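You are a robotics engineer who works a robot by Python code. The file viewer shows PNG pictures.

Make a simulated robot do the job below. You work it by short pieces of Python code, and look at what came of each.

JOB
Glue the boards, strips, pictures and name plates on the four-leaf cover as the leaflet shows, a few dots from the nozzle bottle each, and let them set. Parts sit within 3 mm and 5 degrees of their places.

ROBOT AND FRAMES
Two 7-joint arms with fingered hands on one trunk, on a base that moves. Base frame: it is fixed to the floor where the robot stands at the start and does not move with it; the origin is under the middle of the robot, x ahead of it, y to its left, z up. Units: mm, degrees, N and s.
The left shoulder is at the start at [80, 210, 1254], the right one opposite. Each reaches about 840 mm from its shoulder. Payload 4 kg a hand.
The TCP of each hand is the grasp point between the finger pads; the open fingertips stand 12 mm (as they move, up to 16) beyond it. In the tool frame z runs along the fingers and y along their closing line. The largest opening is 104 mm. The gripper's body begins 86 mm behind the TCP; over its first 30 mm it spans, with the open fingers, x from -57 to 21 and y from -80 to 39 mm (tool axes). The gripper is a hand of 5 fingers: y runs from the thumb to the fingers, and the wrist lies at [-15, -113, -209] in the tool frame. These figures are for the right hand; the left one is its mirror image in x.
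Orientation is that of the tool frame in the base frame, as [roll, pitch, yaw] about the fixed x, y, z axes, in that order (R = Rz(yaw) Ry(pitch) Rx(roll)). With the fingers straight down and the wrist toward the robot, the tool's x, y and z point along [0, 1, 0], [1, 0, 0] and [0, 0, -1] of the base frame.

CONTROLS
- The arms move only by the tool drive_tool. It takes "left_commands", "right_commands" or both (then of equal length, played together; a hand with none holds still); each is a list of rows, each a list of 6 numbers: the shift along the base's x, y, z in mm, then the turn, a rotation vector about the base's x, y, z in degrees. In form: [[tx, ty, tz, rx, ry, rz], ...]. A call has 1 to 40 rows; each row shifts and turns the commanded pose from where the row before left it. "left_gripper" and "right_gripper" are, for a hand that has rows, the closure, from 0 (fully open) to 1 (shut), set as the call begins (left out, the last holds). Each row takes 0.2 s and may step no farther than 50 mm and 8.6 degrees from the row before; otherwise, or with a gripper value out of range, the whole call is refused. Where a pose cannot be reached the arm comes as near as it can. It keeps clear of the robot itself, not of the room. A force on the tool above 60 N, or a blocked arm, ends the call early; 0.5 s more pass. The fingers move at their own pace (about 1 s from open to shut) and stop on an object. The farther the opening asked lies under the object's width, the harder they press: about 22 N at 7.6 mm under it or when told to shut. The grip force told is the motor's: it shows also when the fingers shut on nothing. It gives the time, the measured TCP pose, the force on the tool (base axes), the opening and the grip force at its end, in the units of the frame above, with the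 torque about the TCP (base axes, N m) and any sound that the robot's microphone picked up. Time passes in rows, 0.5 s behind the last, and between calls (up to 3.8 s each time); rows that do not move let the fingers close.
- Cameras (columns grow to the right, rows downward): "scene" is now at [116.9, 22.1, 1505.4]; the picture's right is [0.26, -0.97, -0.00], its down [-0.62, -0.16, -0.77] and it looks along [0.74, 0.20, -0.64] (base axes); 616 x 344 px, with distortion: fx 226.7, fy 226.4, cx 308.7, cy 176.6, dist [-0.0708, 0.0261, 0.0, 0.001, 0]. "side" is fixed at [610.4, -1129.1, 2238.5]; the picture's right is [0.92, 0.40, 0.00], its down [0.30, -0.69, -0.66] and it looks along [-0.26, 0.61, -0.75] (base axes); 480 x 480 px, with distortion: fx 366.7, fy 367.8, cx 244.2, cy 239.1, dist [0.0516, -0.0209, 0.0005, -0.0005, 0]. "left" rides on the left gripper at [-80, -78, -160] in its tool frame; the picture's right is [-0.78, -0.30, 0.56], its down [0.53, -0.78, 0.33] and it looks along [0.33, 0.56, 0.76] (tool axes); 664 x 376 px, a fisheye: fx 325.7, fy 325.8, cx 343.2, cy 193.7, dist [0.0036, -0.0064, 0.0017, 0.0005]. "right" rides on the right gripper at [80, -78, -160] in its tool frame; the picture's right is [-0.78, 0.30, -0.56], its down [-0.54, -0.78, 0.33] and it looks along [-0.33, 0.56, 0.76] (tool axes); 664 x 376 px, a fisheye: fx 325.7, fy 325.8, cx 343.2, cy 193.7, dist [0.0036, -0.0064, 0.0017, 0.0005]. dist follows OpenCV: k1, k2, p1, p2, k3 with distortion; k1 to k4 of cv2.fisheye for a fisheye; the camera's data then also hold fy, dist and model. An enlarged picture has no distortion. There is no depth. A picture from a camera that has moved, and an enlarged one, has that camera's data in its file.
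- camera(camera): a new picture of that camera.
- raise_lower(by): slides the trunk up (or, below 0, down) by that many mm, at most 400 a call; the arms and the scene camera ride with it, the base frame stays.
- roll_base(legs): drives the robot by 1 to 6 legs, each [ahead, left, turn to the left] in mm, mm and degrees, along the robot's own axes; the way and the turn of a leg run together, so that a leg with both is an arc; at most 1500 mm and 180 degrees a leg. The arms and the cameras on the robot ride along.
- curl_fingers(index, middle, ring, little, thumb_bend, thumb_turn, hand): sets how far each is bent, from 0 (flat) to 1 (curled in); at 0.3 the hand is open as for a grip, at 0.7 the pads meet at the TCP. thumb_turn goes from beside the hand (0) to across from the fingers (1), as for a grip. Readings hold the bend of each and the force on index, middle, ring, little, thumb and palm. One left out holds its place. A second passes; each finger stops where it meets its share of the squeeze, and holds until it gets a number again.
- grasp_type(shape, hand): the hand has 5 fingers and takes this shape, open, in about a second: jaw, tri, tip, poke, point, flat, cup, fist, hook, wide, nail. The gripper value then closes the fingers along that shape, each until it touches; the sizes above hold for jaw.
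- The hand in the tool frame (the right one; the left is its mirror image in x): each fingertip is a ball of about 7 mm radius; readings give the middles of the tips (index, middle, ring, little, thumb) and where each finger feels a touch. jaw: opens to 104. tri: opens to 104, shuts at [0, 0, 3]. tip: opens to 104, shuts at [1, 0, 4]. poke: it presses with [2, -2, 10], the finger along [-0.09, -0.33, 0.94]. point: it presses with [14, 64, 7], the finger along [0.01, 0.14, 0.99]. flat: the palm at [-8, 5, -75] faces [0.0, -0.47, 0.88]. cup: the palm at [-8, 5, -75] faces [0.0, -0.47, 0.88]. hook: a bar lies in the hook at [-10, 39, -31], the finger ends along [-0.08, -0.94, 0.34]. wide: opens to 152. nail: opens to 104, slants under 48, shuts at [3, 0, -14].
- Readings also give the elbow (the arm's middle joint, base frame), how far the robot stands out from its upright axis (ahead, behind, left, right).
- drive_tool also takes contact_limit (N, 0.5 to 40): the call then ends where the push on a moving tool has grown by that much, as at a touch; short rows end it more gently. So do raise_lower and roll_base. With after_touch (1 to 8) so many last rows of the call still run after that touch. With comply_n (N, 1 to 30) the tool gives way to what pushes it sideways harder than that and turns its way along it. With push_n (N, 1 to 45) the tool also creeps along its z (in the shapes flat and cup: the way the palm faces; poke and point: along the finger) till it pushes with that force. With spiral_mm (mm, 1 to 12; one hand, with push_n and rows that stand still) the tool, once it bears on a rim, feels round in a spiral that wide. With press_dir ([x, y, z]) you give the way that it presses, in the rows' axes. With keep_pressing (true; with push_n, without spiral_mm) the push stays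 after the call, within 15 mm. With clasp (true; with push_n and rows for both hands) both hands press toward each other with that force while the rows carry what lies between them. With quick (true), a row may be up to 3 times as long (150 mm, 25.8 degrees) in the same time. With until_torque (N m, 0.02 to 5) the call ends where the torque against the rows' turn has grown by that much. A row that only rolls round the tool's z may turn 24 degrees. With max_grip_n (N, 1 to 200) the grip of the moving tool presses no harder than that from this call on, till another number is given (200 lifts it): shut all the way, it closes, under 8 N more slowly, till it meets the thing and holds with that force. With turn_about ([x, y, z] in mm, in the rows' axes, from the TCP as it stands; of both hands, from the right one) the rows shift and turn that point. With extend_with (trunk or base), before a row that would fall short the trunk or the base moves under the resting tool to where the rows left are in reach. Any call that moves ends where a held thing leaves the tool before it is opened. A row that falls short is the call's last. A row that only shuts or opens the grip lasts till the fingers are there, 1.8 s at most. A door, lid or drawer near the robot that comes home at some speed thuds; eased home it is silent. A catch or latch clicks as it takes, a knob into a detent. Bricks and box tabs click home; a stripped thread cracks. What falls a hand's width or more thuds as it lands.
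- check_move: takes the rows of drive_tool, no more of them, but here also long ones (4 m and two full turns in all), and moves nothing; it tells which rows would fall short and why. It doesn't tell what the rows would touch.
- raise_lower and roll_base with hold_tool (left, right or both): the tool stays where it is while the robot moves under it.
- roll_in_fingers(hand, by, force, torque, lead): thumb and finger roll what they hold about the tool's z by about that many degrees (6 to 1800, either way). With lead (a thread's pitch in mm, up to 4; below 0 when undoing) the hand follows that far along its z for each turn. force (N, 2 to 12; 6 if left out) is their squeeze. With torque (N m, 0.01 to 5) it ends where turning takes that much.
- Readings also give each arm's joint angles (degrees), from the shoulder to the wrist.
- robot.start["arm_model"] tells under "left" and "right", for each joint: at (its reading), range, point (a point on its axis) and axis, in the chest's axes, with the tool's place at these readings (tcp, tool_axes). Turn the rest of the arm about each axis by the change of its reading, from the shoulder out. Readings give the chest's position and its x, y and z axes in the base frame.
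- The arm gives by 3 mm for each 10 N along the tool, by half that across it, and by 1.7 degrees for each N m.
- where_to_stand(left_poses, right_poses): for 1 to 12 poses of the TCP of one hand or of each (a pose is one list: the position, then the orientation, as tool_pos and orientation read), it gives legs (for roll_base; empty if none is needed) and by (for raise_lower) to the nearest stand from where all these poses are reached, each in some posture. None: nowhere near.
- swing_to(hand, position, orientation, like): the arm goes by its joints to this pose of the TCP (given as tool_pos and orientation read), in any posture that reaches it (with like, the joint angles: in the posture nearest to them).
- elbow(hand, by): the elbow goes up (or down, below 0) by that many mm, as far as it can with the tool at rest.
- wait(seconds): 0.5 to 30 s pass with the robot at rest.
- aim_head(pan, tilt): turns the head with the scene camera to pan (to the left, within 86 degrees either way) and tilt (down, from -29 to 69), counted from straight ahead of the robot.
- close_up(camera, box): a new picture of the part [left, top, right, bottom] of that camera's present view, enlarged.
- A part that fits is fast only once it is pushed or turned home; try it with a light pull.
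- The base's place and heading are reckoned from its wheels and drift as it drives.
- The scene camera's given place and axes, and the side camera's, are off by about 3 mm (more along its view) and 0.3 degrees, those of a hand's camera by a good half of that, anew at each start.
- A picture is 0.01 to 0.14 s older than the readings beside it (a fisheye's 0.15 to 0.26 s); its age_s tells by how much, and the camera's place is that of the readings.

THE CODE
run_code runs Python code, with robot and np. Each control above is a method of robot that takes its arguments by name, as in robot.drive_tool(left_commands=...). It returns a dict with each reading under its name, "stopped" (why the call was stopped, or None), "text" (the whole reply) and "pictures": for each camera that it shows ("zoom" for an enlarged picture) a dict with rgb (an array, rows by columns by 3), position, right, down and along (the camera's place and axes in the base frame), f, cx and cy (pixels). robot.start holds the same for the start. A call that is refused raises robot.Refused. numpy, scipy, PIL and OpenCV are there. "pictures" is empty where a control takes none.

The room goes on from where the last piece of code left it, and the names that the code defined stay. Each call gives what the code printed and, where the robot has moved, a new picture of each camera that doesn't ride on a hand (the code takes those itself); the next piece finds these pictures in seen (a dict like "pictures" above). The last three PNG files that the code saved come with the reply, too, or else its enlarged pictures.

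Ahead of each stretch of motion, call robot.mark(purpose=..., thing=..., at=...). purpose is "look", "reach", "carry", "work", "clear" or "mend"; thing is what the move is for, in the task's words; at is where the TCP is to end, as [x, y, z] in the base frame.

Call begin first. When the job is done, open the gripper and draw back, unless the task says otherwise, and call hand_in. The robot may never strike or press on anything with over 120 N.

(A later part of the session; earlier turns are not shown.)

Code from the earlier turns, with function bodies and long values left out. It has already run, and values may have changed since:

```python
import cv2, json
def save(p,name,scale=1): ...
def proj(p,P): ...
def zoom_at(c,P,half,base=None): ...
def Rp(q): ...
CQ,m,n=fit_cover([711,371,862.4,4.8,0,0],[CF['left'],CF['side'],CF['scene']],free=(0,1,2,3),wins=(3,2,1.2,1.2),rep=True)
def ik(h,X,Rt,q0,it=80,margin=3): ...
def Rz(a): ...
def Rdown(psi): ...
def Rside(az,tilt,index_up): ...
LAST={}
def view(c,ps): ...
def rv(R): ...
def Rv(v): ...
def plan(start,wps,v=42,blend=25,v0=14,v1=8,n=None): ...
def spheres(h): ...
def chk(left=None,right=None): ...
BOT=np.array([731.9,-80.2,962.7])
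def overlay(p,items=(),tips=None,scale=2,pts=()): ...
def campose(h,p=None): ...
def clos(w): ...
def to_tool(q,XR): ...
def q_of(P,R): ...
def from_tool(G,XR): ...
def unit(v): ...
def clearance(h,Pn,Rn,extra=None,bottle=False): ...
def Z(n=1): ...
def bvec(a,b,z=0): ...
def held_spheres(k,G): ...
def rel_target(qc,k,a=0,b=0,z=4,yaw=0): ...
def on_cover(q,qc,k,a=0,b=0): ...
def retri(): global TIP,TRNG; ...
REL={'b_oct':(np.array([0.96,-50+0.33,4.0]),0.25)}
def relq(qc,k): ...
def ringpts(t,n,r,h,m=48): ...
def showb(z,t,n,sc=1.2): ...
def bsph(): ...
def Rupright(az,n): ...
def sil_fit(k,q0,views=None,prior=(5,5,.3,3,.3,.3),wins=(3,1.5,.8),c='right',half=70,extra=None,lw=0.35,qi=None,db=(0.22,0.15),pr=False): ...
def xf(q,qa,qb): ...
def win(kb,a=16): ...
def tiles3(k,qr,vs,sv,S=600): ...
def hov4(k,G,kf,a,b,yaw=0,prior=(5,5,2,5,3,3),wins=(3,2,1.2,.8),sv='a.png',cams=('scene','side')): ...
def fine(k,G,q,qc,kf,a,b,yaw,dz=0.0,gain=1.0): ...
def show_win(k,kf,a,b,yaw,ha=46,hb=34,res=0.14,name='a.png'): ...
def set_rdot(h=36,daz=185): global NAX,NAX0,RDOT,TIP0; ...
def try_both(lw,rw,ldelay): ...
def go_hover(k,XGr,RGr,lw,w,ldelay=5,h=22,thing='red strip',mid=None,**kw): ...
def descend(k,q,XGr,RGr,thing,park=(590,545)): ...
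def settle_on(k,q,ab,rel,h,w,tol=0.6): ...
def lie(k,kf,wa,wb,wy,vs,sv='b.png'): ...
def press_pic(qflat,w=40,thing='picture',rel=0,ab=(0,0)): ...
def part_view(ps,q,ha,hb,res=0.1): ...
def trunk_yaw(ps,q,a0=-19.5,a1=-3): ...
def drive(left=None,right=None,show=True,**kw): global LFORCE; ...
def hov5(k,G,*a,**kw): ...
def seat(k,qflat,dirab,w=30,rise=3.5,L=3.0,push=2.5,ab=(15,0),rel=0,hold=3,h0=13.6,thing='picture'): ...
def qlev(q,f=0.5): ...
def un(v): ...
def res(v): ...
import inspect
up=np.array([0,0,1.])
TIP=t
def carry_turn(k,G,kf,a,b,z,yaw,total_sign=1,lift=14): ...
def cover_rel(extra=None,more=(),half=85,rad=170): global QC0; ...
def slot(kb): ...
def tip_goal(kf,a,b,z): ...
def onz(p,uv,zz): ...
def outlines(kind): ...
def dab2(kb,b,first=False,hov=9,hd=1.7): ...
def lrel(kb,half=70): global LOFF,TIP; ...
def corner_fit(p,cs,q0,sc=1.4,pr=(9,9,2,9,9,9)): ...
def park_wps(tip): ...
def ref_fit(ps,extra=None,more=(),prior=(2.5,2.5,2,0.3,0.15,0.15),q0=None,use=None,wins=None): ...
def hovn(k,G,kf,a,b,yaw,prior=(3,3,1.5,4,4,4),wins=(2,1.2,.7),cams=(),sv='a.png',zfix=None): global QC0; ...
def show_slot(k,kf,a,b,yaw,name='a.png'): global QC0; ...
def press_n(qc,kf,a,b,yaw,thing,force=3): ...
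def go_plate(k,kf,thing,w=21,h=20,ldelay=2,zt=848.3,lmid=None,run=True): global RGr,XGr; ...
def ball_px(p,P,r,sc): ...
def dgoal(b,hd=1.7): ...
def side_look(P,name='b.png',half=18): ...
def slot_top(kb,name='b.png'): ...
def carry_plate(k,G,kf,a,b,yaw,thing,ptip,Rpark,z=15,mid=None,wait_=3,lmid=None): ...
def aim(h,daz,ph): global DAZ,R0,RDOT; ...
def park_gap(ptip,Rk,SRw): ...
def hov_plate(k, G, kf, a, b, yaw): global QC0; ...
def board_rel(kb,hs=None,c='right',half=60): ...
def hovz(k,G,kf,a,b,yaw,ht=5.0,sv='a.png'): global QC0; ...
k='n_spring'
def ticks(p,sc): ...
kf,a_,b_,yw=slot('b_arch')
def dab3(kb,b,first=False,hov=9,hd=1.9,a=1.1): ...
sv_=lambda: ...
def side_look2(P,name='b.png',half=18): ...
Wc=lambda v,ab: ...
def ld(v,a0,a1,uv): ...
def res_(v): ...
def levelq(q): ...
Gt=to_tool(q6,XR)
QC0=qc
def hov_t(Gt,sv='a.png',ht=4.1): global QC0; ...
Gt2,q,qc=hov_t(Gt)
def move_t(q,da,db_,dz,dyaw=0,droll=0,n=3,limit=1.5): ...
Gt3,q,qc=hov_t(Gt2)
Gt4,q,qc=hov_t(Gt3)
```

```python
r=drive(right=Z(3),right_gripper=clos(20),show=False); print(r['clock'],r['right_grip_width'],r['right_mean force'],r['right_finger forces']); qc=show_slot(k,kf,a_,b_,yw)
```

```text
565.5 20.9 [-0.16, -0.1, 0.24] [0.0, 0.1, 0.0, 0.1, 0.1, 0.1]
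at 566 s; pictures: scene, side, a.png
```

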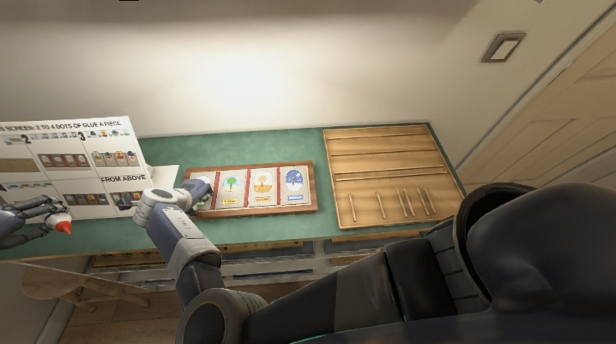

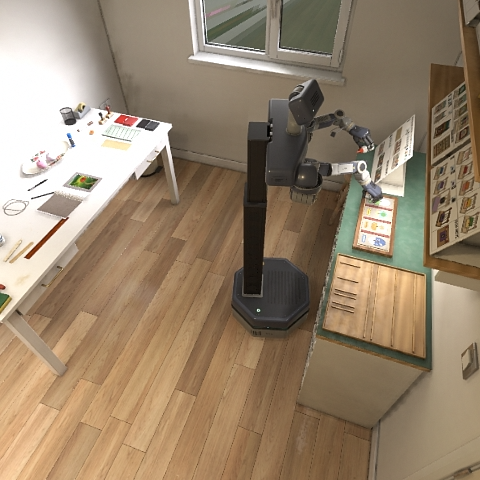

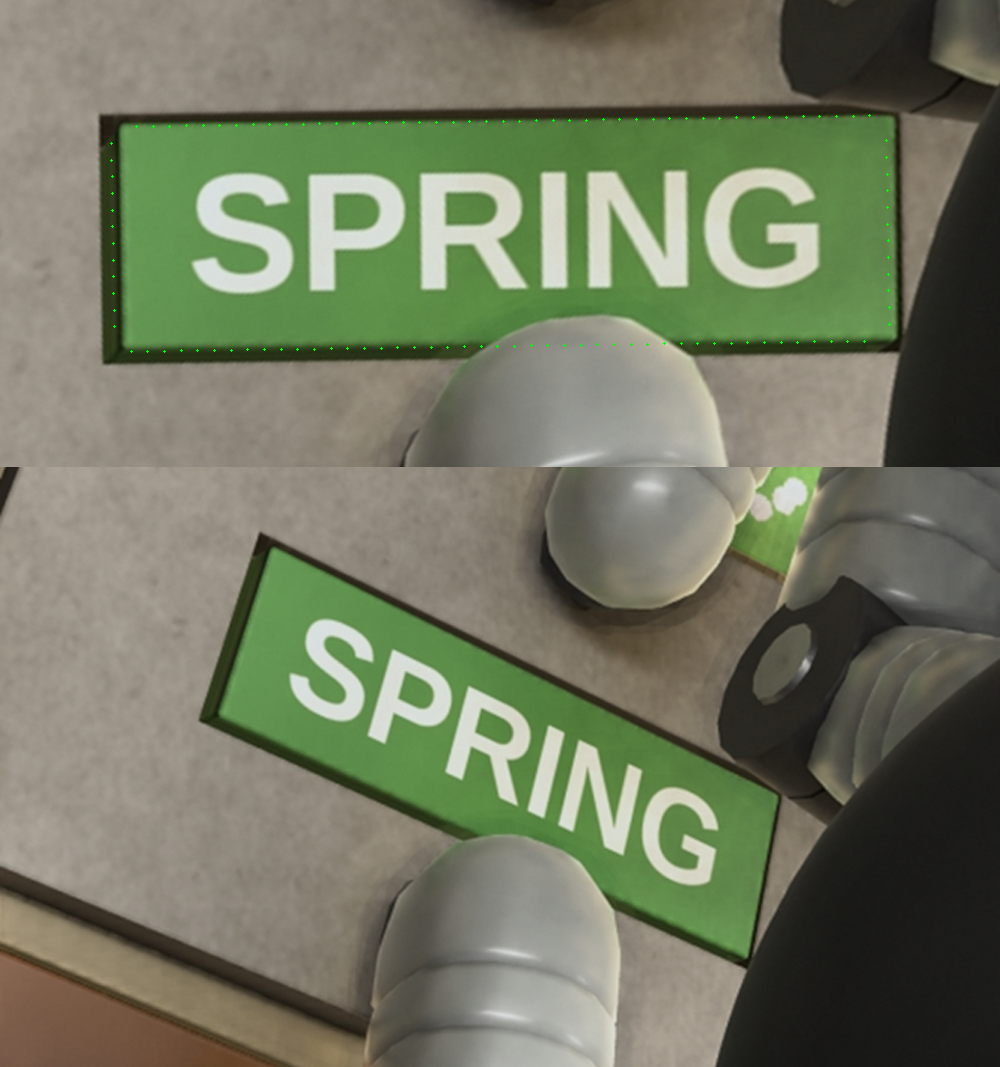

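```python
press_n(qc,kf,a_,b_,yw,'SPRING name plate')
REL[k]=(np.array([a_+0.1,150+b_-0.5,4.]),yw); T_LAST=LAST['clock']
qc=show_slot(k,kf,a_,b_,yw); retri(); NAX=unit(TIP-np.array([0,-1.3,3.7])); th=np.degrees(np.arctan2(-NAX[2],-NAX[0])); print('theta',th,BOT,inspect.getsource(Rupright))
X,R=campose('left'); P=X+R@TIP
save(showb(view('left',zoom_at('left',P-R@NAX*45,130))[0],P,R@NAX,1.3),'b.png')
Pb=np.array([731.9,-80.2,845.8]); zd_=view('side',zoom_at('side',Pb,30))[0]; im=overlay(zd_,scale=2)
for uv in (proj(zd_,ringpts(Pb,up,19.3,0))+.5)*2: cv2.circle(im,(int(uv[0]),int(uv[1])),2,(255,0,255),-1)
save(im,'c.png')
```

```text
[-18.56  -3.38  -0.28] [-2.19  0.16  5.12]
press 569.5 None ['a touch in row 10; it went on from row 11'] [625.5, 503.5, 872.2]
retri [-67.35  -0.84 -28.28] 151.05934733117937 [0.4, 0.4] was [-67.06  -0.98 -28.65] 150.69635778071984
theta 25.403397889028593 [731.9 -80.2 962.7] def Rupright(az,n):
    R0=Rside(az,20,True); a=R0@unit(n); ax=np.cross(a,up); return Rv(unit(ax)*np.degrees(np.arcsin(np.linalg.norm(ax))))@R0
at 569 s; pictures: scene, side, a.png, b.png, c.png
```

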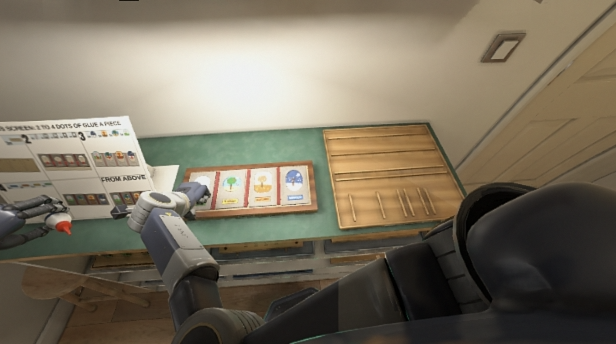

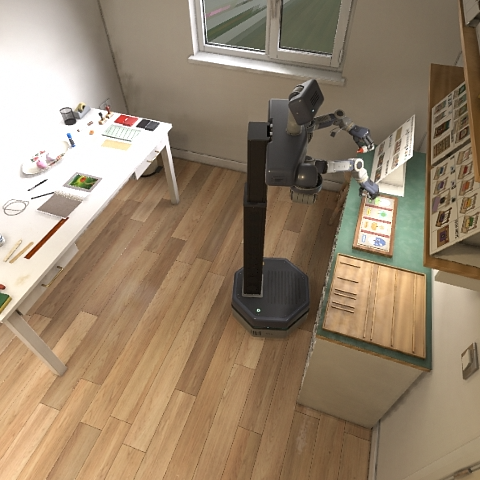

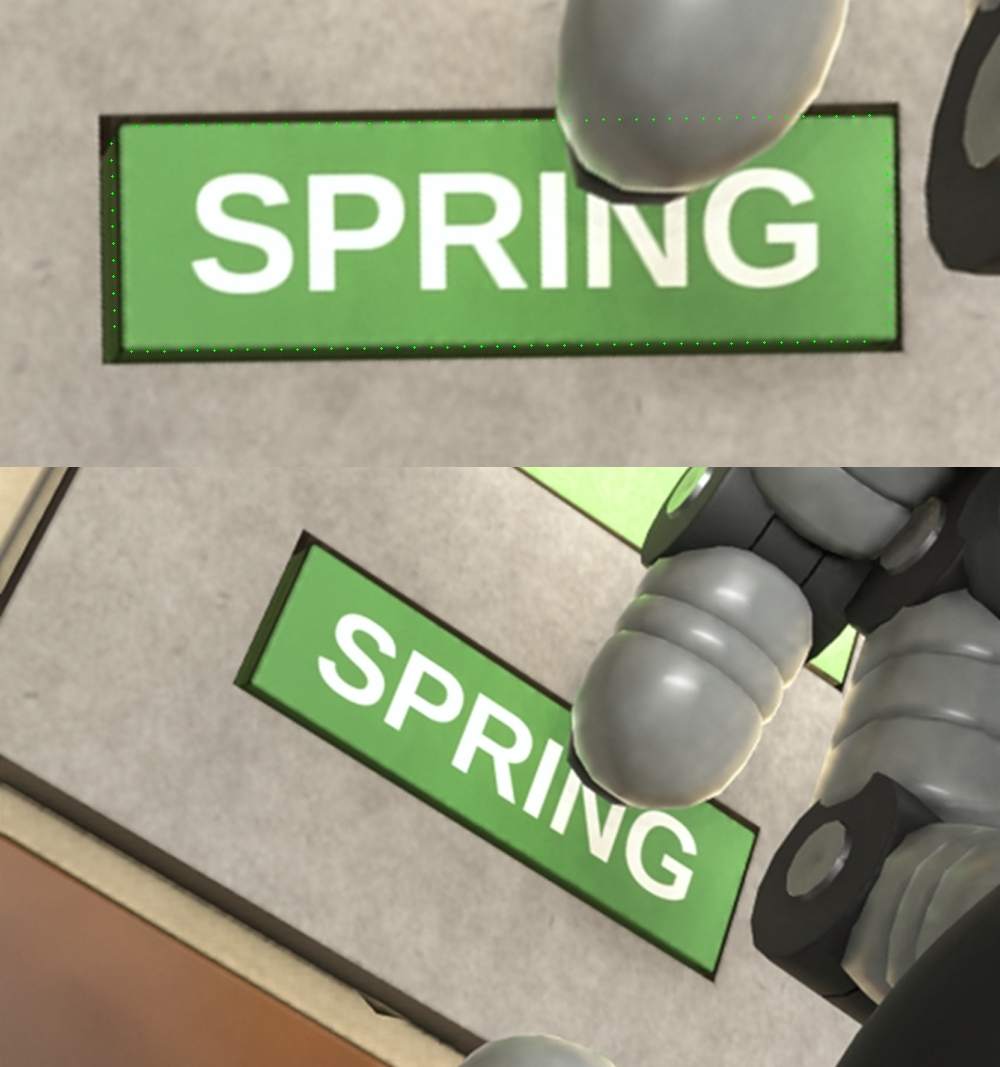

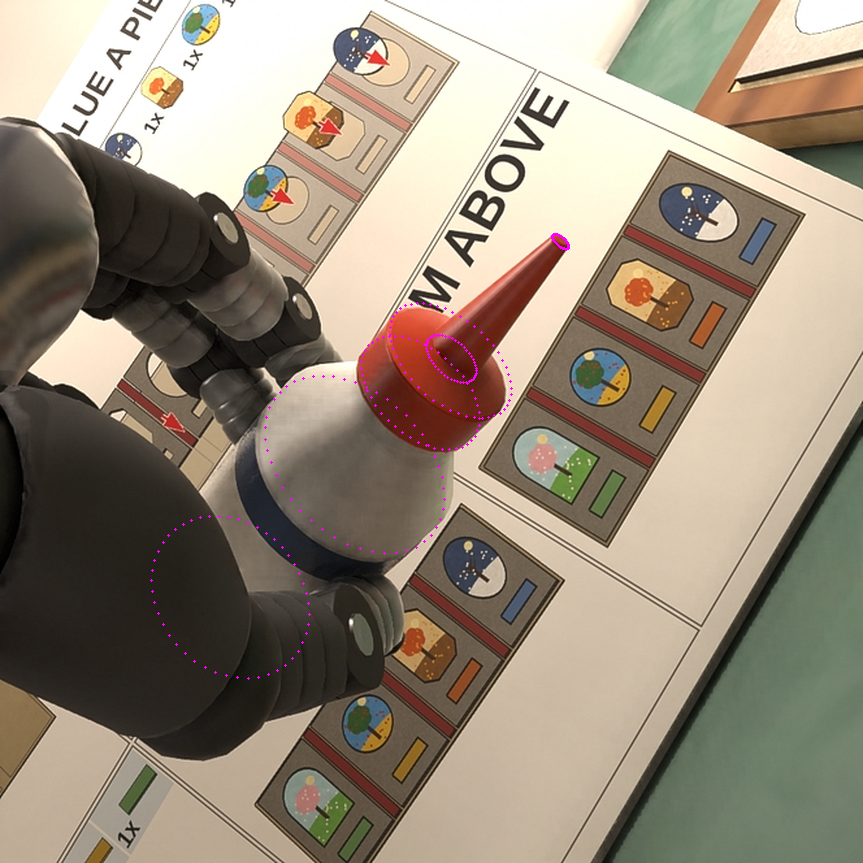

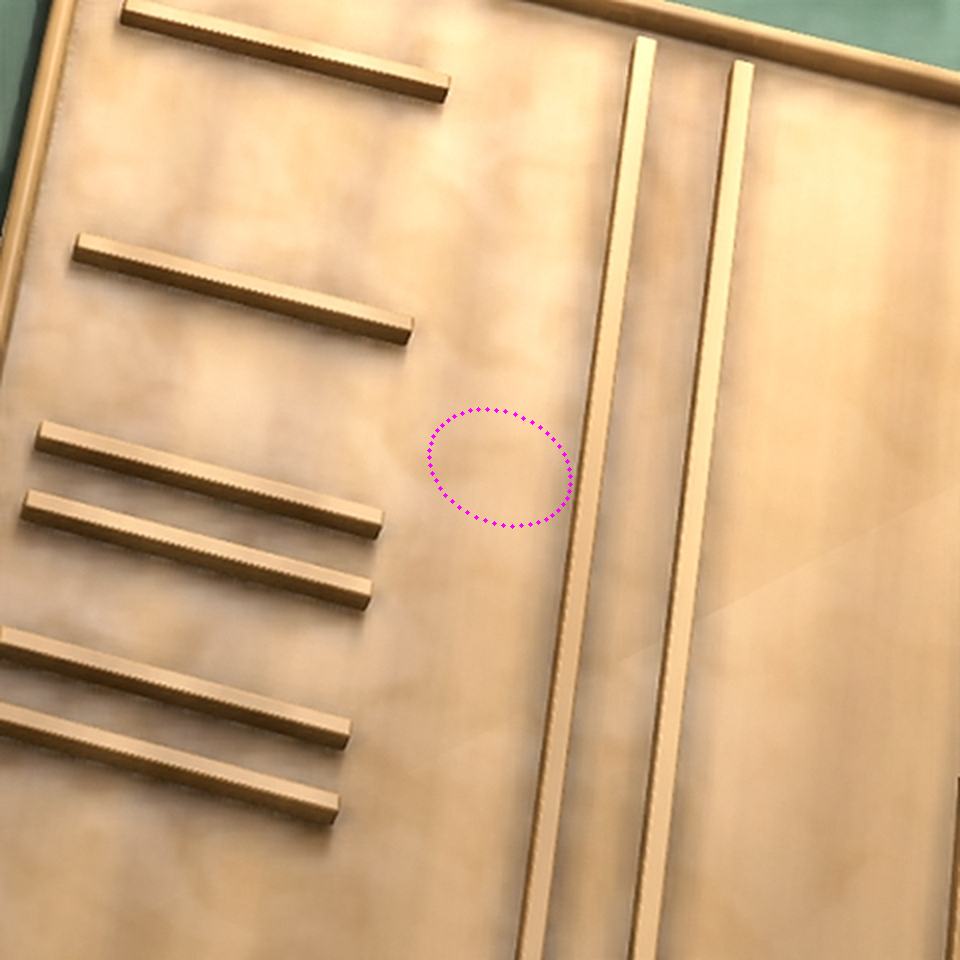

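```python
Xl,Rl=campose('left'); Xr,Rr=campose('right'); Rb=np.array(LAST['chest axes']).T; c=np.array(LAST['chest position']); q_now=np.array(LAST['left_joint angles'])
base_t=TIP-117.7*NAX; BPt=np.array([724.,-80,845.8])
rw=[(Xr+[0,-10,25],None),(Xr+[0,-90,70],None),(np.array([620,100,985.]),Rdown(-5)),(np.array([610,-310,1000.]),Rdown(-25))]
rr,rP,rR=plan((Xr,Rr),rw); print('R',len(rr),clearance('right',rP[2:],rR[2:]),chk(right=rr)[:100])
for az in (-50,-60,-68,-80):
    Ru=Rupright(az,NAX); Xf=BPt-Ru@base_t; qq_,e=ik('left',Rb.T@(Xf-c),Rb.T@Ru,q_now,it=150,margin=2); print(az,Xf,qq_.round(),round(e,1),clearance('left',[Xf],[Ru]),np.linalg.norm(rv(Ru@Rl.T)).round())
    Rm=Rupright(-35,NAX)
    lw=[(np.array([560,600,1015.]),Rv(rv(Rm@Rl.T)*.45)@Rl),(np.array([620,330,1000.]),Rm),(Xf+[-15,70,70],Ru),(Xf+[0,0,40],Ru),(Xf+[0,0,18],Ru)]
    lr,lP,lR=plan((Xl,Rl),lw,v=40); print('   ',len(lr),clearance('left',lP[:-3],lR[:-3],bsph()),chk(np.vstack([Z(5),lr]),rr).split('\nleft finger')[0][:300])
```

```text
R 23 {} right hand would fall short: row 13, 14, 15, 16, 17, 18, 19, 20, 21, 22, 23 (row 13: the arm would m
-50 [722.84 -76.61 890.54] [ 85. -64. -72.  37. -21.  24.  18.] 0.2 {'bench': (17, 0, 6), 'tray': (0, 0, 6)} 94.0
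    27 {} left hand would fall short: row 29, 30, 31 (row 29: the arm would meet the other arm; short by 40.0 mm and 1.0 degrees; the last pose is in reach with the trunk moved by -250.0 mm; with extend_with the robot looks for a place from which the rows are in reach)
right hand would fall short: row 13, 14,
-60 [723.45 -76.46 890.54] [  88.  -45. -122.   44. -106.  -15.  146.] 0.1 {'bench': (17, 0, 6), 'tray': (0, 0, 6)} 91.0
    27 {} left hand would fall short: row 29, 30, 31 (row 29: the arm would meet the other arm; short by 31.0 mm and 1.0 degrees; the last pose is in reach with the trunk moved by -350.0 mm; with extend_with the robot looks for a place from which the rows are in reach)
right hand would fall short: row 13, 14,
-68 [723.95 -76.42 890.54] [  91.  -43. -123.   47.  -56.   -7.   95.] 0.1 {'bench': (17, 0, 6), 'tray': (0, 0, 6)} 89.0
    27 {} left hand would fall short: row 29, 30, 31 (row 29: the arm would meet the other arm; short by 17.0 mm and 1.0 degrees; the last pose is in reach with the trunk moved by -250.0 mm; with extend_with the robot looks for a place from which the rows are in reach)
right hand would fall short: row 13, 14,
-80 [724.69 -76.48 890.54] [ 100.  -40. -133.   46.   26.  -14.   15.] 0.1 {'bench': (17, 0, 6), 'tray': (0, 0, 6)} 87.0
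    27 {} left hand would fall short: row 30, 31 (row 30: the arm would meet the other arm; short by 17.0 mm and 0.0 degrees; the last pose is in reach with the trunk moved by -250.0 mm; with extend_with the robot looks for a place from which the rows are in reach)
right hand would fall short: row 13, 14, 15,
at 569 s; pictures: scene, side
```

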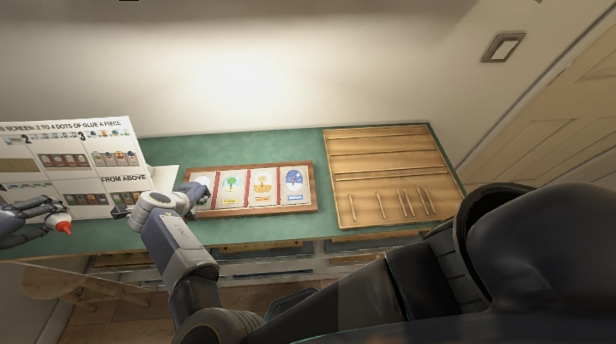

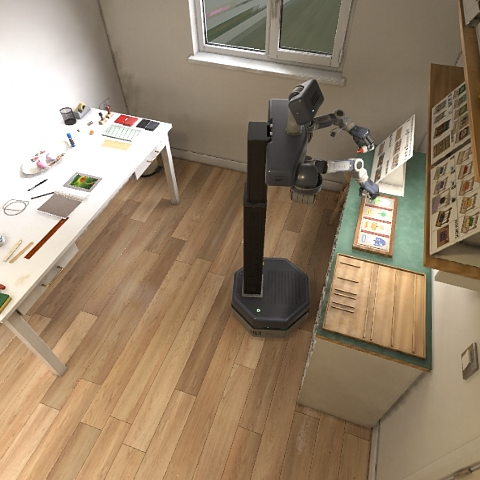

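```python
opts={}
for nm,wps in {'A':[(np.array([730,120,935.]),Rdown(-10)),(np.array([760,-200,940.]),Rdown(-30)),(np.array([700,-420,950.]),Rdown(-45))],
               'B':[(np.array([730,120,935.]),Rdown(-5)),(np.array([780,-360,950.]),Rdown(-25))],
               'C':[(np.array([740,120,935.]),Rdown(-15)),(np.array([740,-250,940.]),Rdown(-45)),(np.array([560,-430,940.]),Rdown(-65))]}.items():
    rw=[(Xr+[3,-10,22],None),(Xr+[25,-90,50],None)]+wps; rr,rP,rR=plan((Xr,Rr),rw); opts[nm]=rr; print(nm,len(rr),clearance('right',rP[2:],rR[2:]),chk(right=rr).split('\nright finger')[0][:300])
    for az in (-55,-68):
        Ru=Rupright(az,NAX); Xf=BPt-Ru@base_t
        lw=[(np.array([560,600,1015.]),Rv(rv(Rm@Rl.T)*.45)@Rl),(np.array([620,330,1000.]),Rm),(Xf+[-15,70,70],Ru),(Xf+[0,0,40],Ru),(Xf+[0,0,18],Ru)]
        lr,lP,lR=plan((Xl,Rl),lw,v=40); print('   ',az,len(lr),chk(np.vstack([Z(5),lr,[[0,0,-20,0,0,0]]]),rr).split('\nleft finger')[0][:300])
```

```text
A 25 {'cover': (29, 0, 1)} every row is in reach
    -55 27 every row is in reach
    -68 27 every row is in reach
B 24 {'cover': (29, 0, 1)} every row is in reach
    -55 27 every row is in reach
    -68 27 every row is in reach
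C 27 {'cover': (29, 0, 1)} every row is in reach
    -55 27 every row is in reach
    -68 27 every row is in reach
at 569 s; pictures: scene, side
```

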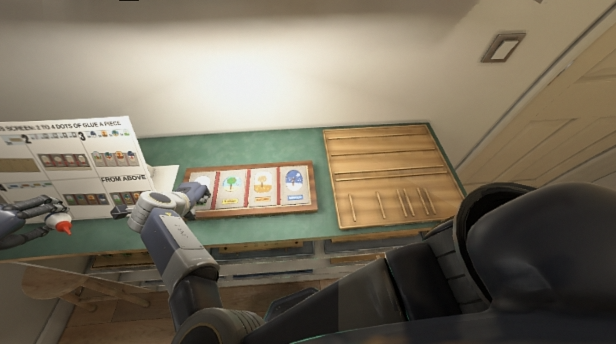

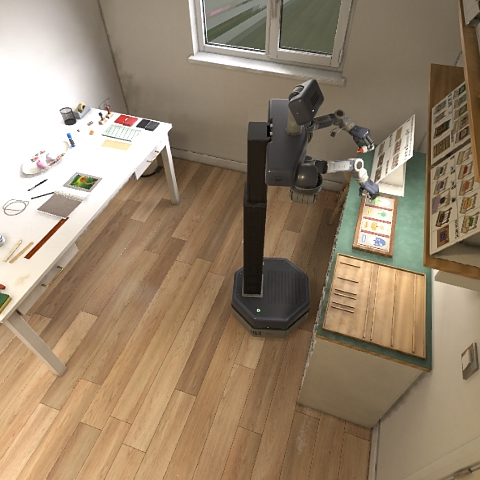

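```python
Ru=Rupright(-62,NAX); Xf=BPt-Ru@base_t
lw=[(np.array([560,600,1015.]),Rv(rv(Rm@Rl.T)*.45)@Rl),(np.array([620,330,1000.]),Rm),(Xf+[-15,70,70],Ru),(Xf+[0,0,40],Ru),(Xf+[0,0,18],Ru)]
lr,lP,lR=plan((Xl,Rl),lw,v=40); lr=np.vstack([Z(5),lr,Z(3)]); rr=opts['C']; c_=chk(lr,rr); print(clearance('left',lP,lR,bsph())); assert c_.startswith('every')
robot.mark(purpose='carry',thing='nozzle bottle',at=[float(v) for v in Xf])
r=drive(lr,rr)
X,R=campose('left'); P=X+R@TIP; zl_=view('left',zoom_at('left',P-R@NAX*50,130))[0]; zd_=view('side',zoom_at('side',P-R@NAX*65,22))[0]; zs_=view('scene',zoom_at('scene',P-R@NAX*60,36))[0]
print(P,P-117.7*R@NAX,R@NAX)
save(showb(zl_,P,R@NAX,1.4),'a.png'); save(showb(zd_,P,R@NAX,1.8),'b.png'); save(showb(zs_,P,R@NAX,1.8),'c.png')
```

```text
{'bench': (20, 27, 24), 'tray': (3, 27, 24)}
t=577.3 stop=None
 l [725.3, -76.2, 907.7] [179.8, 64.6, 117.7] F[0.6, -0.2, -0.3] w=31.6 gf=6.5 ff=[2.4, 3.4, 0.1, 0.0, 5.9, 0.0] q=[84, -46, -113, 51, 94, 10, -61]
 r [561.6, -427.1, 939.5] [-179.8, 0.1, 25.1] F[0.4, 0.4, 0.1] w=20.2 gf=0.1 ff=[0.0, 0.0, 0.1, 0.0, 0.0, 0.0] q=[37, 66, 91, 99, -37, -70, -56]
 left_mean force: [-0.11, -0.28, -0.85] | left_touch: [[-8.4, 16.9, 2.6], [8.1, 16.5, 4.3], -, -, [0.3, -19.1, 2.0]] | right_mean force: [0.01, -0.21, -0.09] | left joints allow a turn about the tool's z of: [20.0, -100.0] | right joints allow a turn about the tool's z of: [180.0, -150.0]
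[725.27 -78.98 979.56] [724.8  -79.25 861.86] [0. 0. 1.]
at 577 s; pictures: scene, side, a.png, b.png, c.png
```

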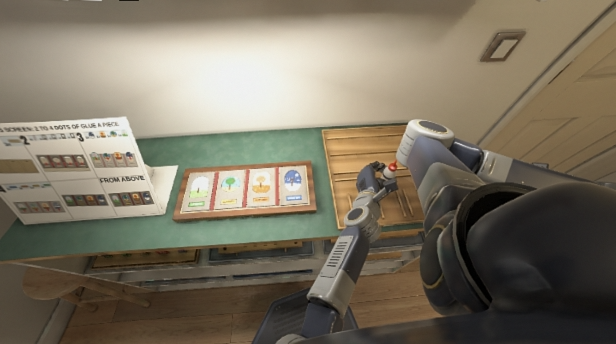

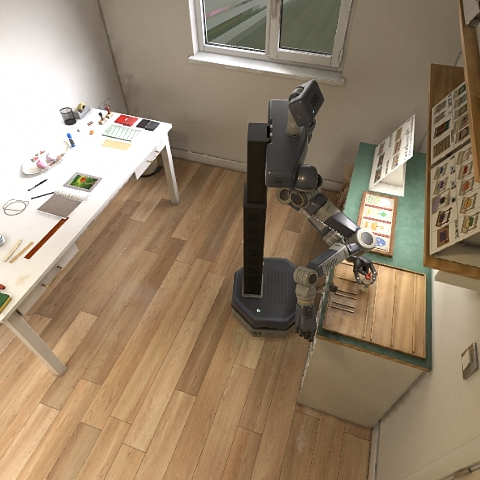

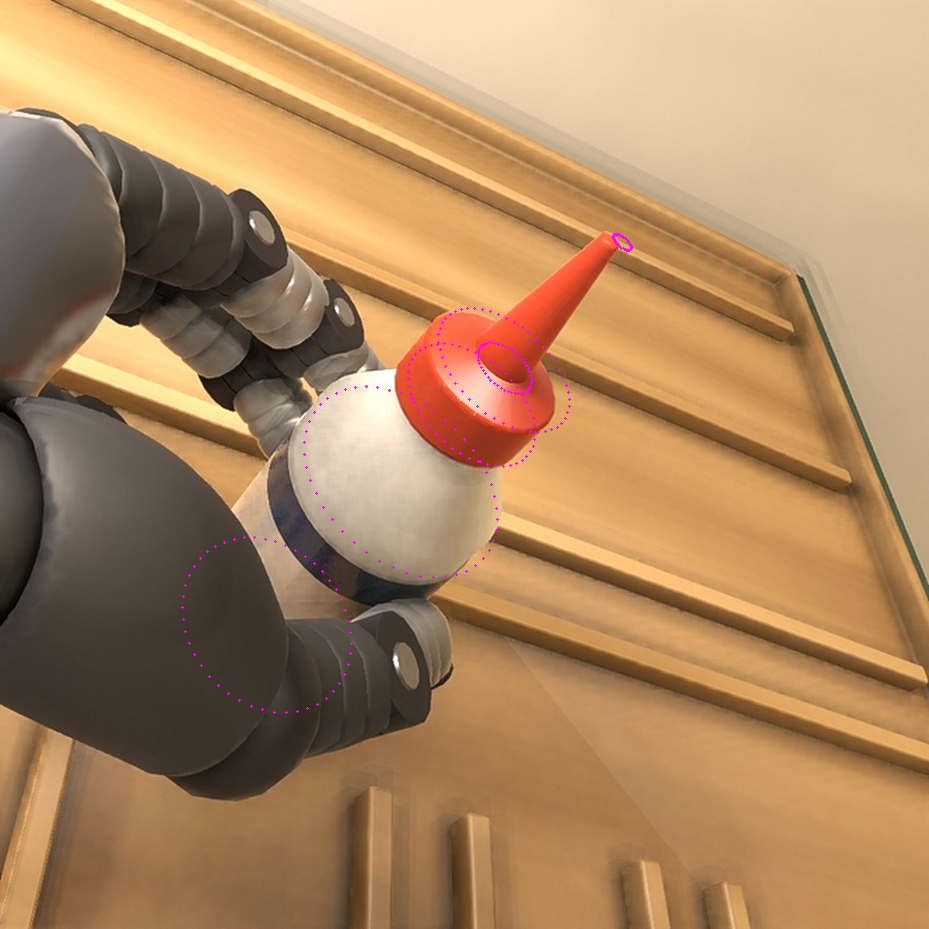

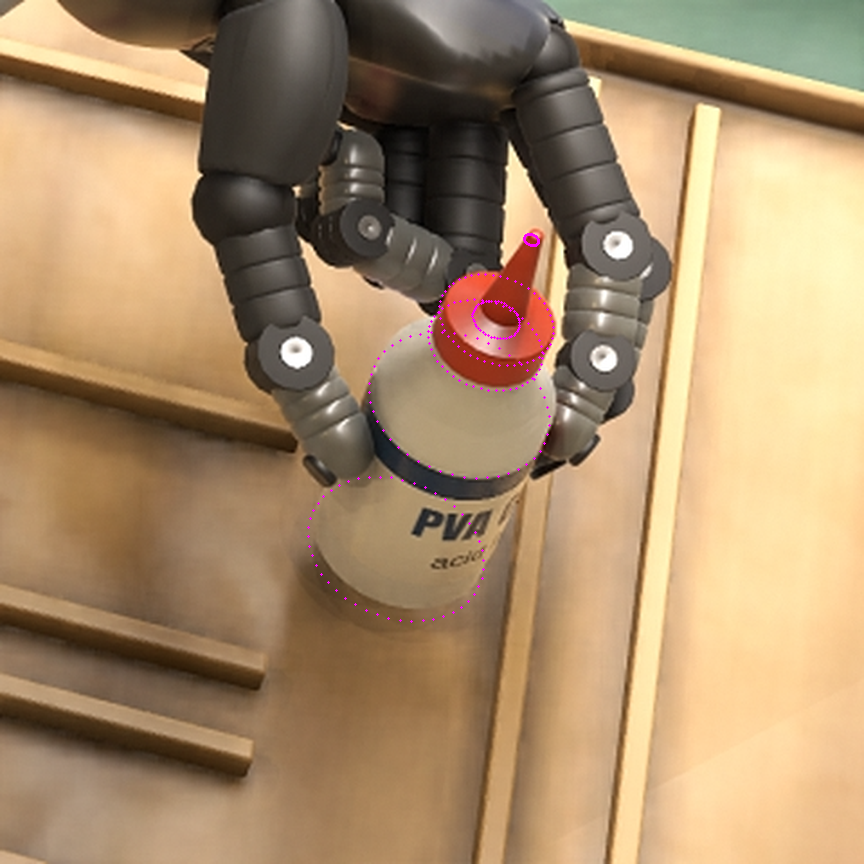

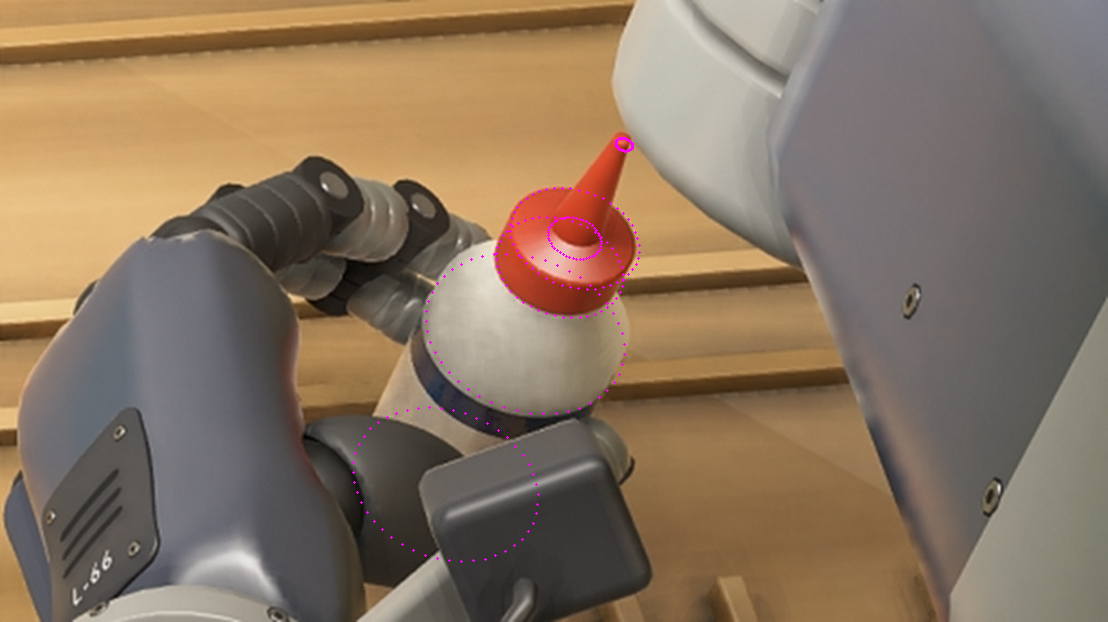

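```python
rows=np.vstack([np.tile([-0.4,0,-4,0,0,0],(3,1)),np.tile([0,0,-1.3,0,0,0],(8,1))])
r=drive(left=rows,contact_limit=1.5)
X,R=campose('left'); P=X+R@TIP; print(P,P-117.7*R@NAX)
zd_=view('side',zoom_at('side',P-R@NAX*65,22))[0]; save(showb(zd_,P,R@NAX,1.8),'b.png')
zr_=view('right',zoom_at('right',P-R@NAX*65,50))[0] if False else None
```

```text
t=579.7 stop=stopped in row 10 (left hand): the force on the tool changed by as much as was asked; the commanded pose now lies on the row's line, as far along as the tool got
 l [723.4, -77.2, 890.3] [179.8, 64.6, 117.7] F[-0.2, -0.9, 1.3] w=32.9 gf=7.3 ff=[2.3, 3.5, 0.0, 0.1, 6.0, 0.1] q=[86, -44, -119, 47, 84, 11, -45]
 r [561.5, -427.5, 939.3] [-179.8, 0.1, 25.1] F[0.2, -0.2, -0.3] w=20.2 gf=0.0 ff=[0.0, 0.1, 0.0, 0.0, 0.1, 0.1] q=[37, 66, 91, 99, -37, -70, -56]
 left_touch: [[-7.9, 17.4, 3.7], [7.3, 17.2, 3.9], -, -, [0.0, -20.8, 2.2]] | left joints allow a turn about the tool's z of: [10.0, -100.0] | stopped in row 10 (left hand): the force on the tool changed by as much as was asked; the commanded pose now lies on the row's line, as far along as the tool got
[723.01 -80.14 962.47] [722.81 -80.1  844.77]
at 580 s; pictures: scene, side, b.png
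```

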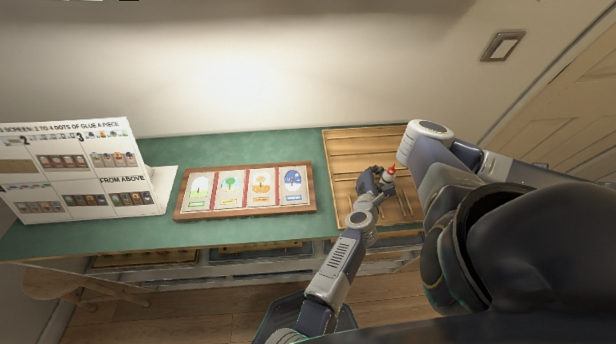

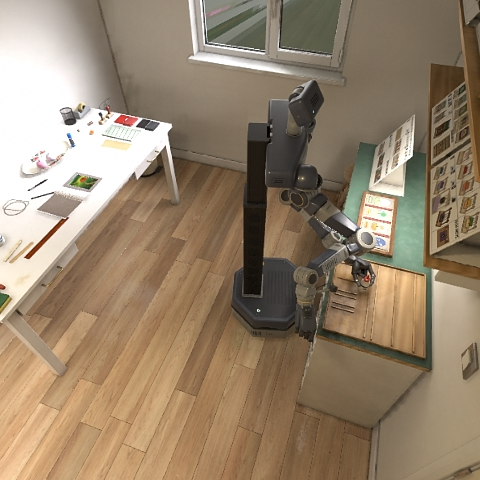

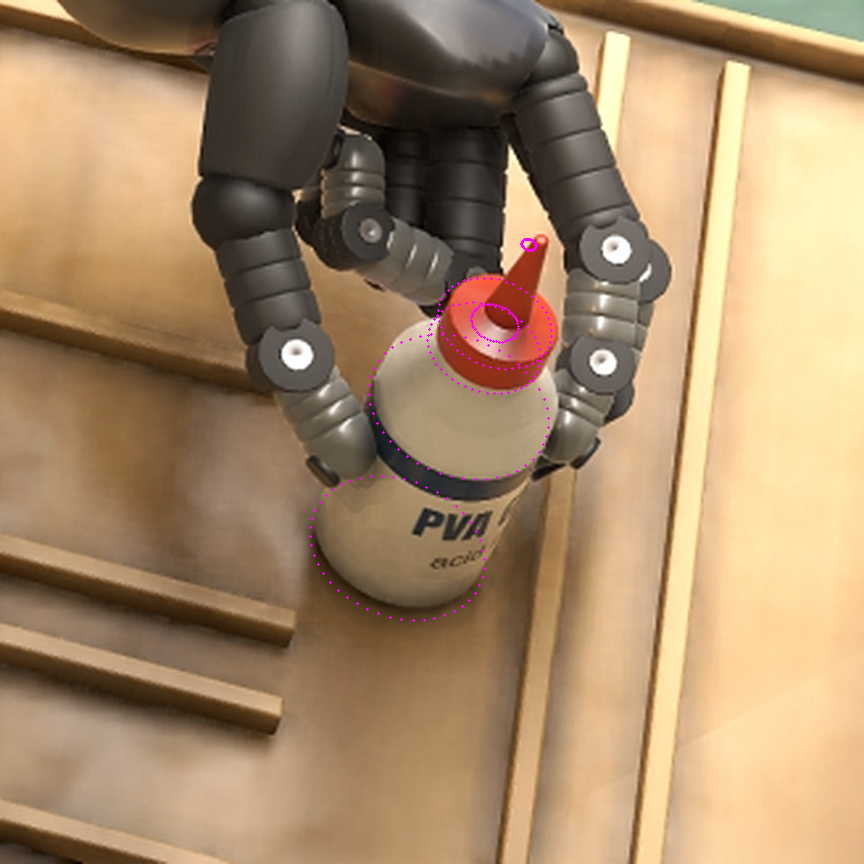

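```python
robot.mark(purpose='clear',thing='nozzle bottle',at=[620.,120.,1010.])
r=drive(left=Z(4),left_gripper=clos(66))
zd_=view('side',zoom_at('side',P-R@NAX*65,22))[0]; save(showb(zd_,P,up,1.8),'b.png')
X,R=campose('left'); back=-R[:,2]
lw=[(X+back*45+[0,0,8],None),(X+back*95+[0,0,45],None),(np.array([585,330,1010.]),Rside(-30,30,True)),(np.array([520,520,1020.]),Rside(-10,30,True))]
lr,lP,lR=plan((X,R),lw,v=40,v0=8); print(len(lr),clearance('left',lP[1:],lR[1:]),chk(lr).split('\nleft finger')[0][:300])
S=spheres('left')[[0,1,2,3,4,5]]*[1,1,1,1]; S[:2,1]=40; S[2,1]=-41
print([round(float((np.hypot(*((S[:,:3]@r_.T+x_)[:,:2]-P[:2]).T)-S[:,3]-19.5).min())) for x_,r_ in zip(lP[:8],lR[:8])])
```

```text
t=581.7 stop=None
 l [723.4, -77.3, 890.6] [179.8, 64.6, 117.7] F[0.8, 0.5, -0.5] w=63.6 gf=0.1 ff=[0.0, 0.0, 0.0, 0.0, 0.0, 0.1] q=[86, -44, -119, 47, 84, 11, -45]
 r [561.4, -427.4, 939.5] [-179.8, 0.1, 25.1] F[0.4, -0.3, -0.3] w=20.2 gf=0.1 ff=[0.0, 0.0, 0.0, 0.0, 0.0, 0.0] q=[37, 66, 91, 99, -37, -70, -56]
 left_mean force: [-0.02, -0.17, -0.02] | right_mean force: [0.04, 0.09, -0.04] | left joints allow a turn about the tool's z of: [10.0, -100.0]
19 {'bench': (25, 0, 6), 'tray': (8, 0, 6)} every row is in reach
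[11, 14, 26, 45, 72, 104, 138, 173]
at 582 s; pictures: scene, side, b.png
```

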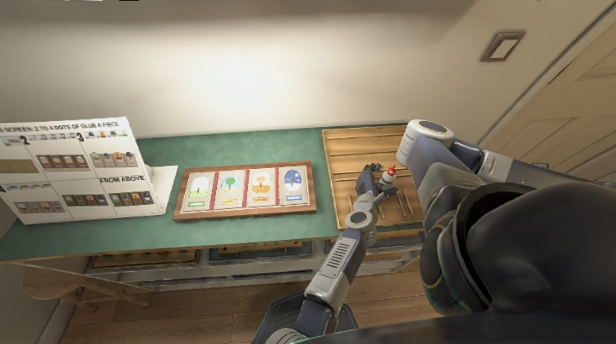

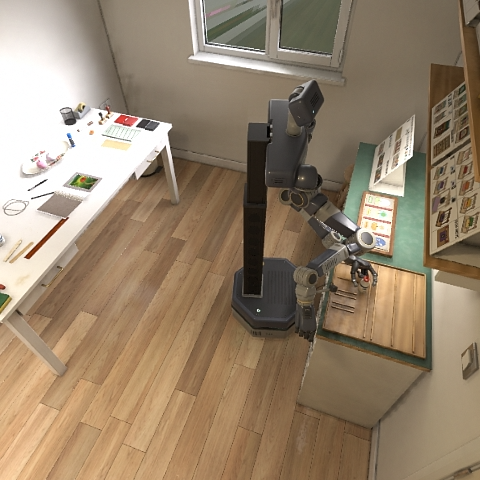

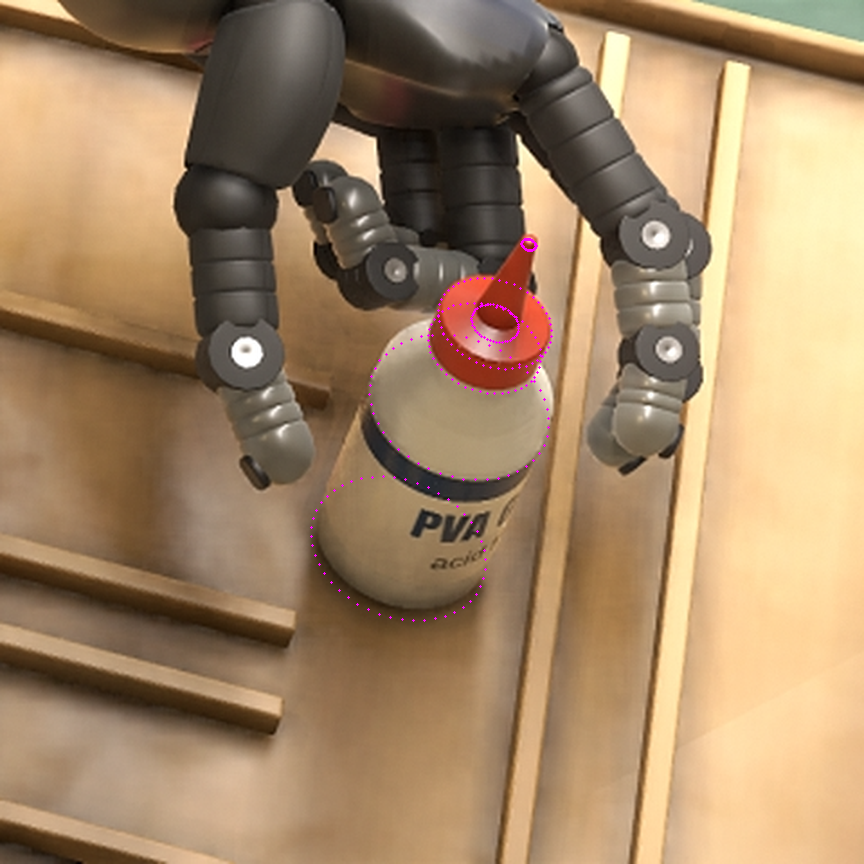

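```python
import glob
fs=sorted(glob.glob('*.png')); print(len(fs),fs[:60])
print(robot.start['pictures'].keys())
c_=[n for n,v in globals().items() if isinstance(v,dict) and 'rgb' in v]; print(c_)
c2=[n for n,v in globals().items() if isinstance(v,list) and len(v) and isinstance(v[0],dict) and 'rgb' in v[0]]; print(c2)
```

```text
3 ['a.png', 'b.png', 'c.png']
dict_keys(['scene', 'right', 'left', 'side'])
['z1', 'z2', 'z3', 'c2', 'bs', 's1', 's', 'S1', 'S2', 'Z1', 'br', 'bl', 'BR', 'BL', 'sd', 'SD', 'qz', 'c2_', 'pc', 'pd_', 'zr', 'pz', 'bb', 'zl', 'p', 'z', 'zd', 'zd_', 'zl2', 'zs2', 'zd2', 'zs3', 'zs_', 'zl_']
['zs', 'ps', 'vr']
at 582 s; pictures: none, as the robot has not moved
```

```python
ims=[]; B0=np.array([731.9,-80.2,880.])
cands=[(n,globals()[n]) for n in ['z1','z2','z3','c2','bs','s1','S1','S2','Z1','br','bl','BR','BL','sd','SD','qz','c2_','pc','pd_','pz','bb'] if isinstance(globals()[n],dict)]+[('st_'+n,v) for n,v in robot.start['pictures'].items()]
for n,p in cands:
    try:
        if (B0-np.array(p['position']))@np.array(p['along'])<=0: continue
        uv=proj(p,B0)[0]; H,W=p['rgb'].shape[:2]
        if not(0<uv[0]<W and 0<uv[1]<H): continue
        pxmm=p['f']/np.linalg.norm(B0-np.array(p['position'])); s_=3.0/pxmm; print(n,np.round(p['position']),round(pxmm,2))
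        im=cv2.warpAffine(p['rgb'],np.float32([[s_,0,200-uv[0]*s_],[0,s_,200-uv[1]*s_]]),(400,400),flags=cv2.INTER_CUBIC); cv2.putText(im,n,(5,25),0,.8,(255,0,0),2); ims.append(im)
    except Exception as ex: print(n,ex)
while len(ims)%4: ims.append(np.zeros((400,400,3),np.uint8))
save(np.vstack([np.hstack(ims[i:i+4]) for i in range(0,len(ims),4)]),'a.png')
```

```text
z2 [ 117.   22. 1505.] 2.18
z3 [  610. -1129.  2238.] 2.29
bs [ 117.   22. 1505.] 0.26
s1 [ 117.   22. 1505.] 0.33
S1 [ 120.   20. 1507.] 0.33
S2 [  610. -1129.  2239.] 0.41
br [ 434. -123. 1250.] 2.62
bl [ 485.  156. 1329.] 1.24
BR [ 434. -123. 1250.] 2.62
BL [ 485.  157. 1329.] 1.24
sd [  610. -1129.  2238.] 0.21
SD [  610. -1129.  2239.] 0.21
st_scene [ 117.   22. 1505.] 0.26
st_right [ 434. -123. 1250.] 0.68
st_left [ 485.  156. 1329.] 0.58
st_side [  610. -1129.  2238.] 0.21
at 582 s; pictures: a.png
```

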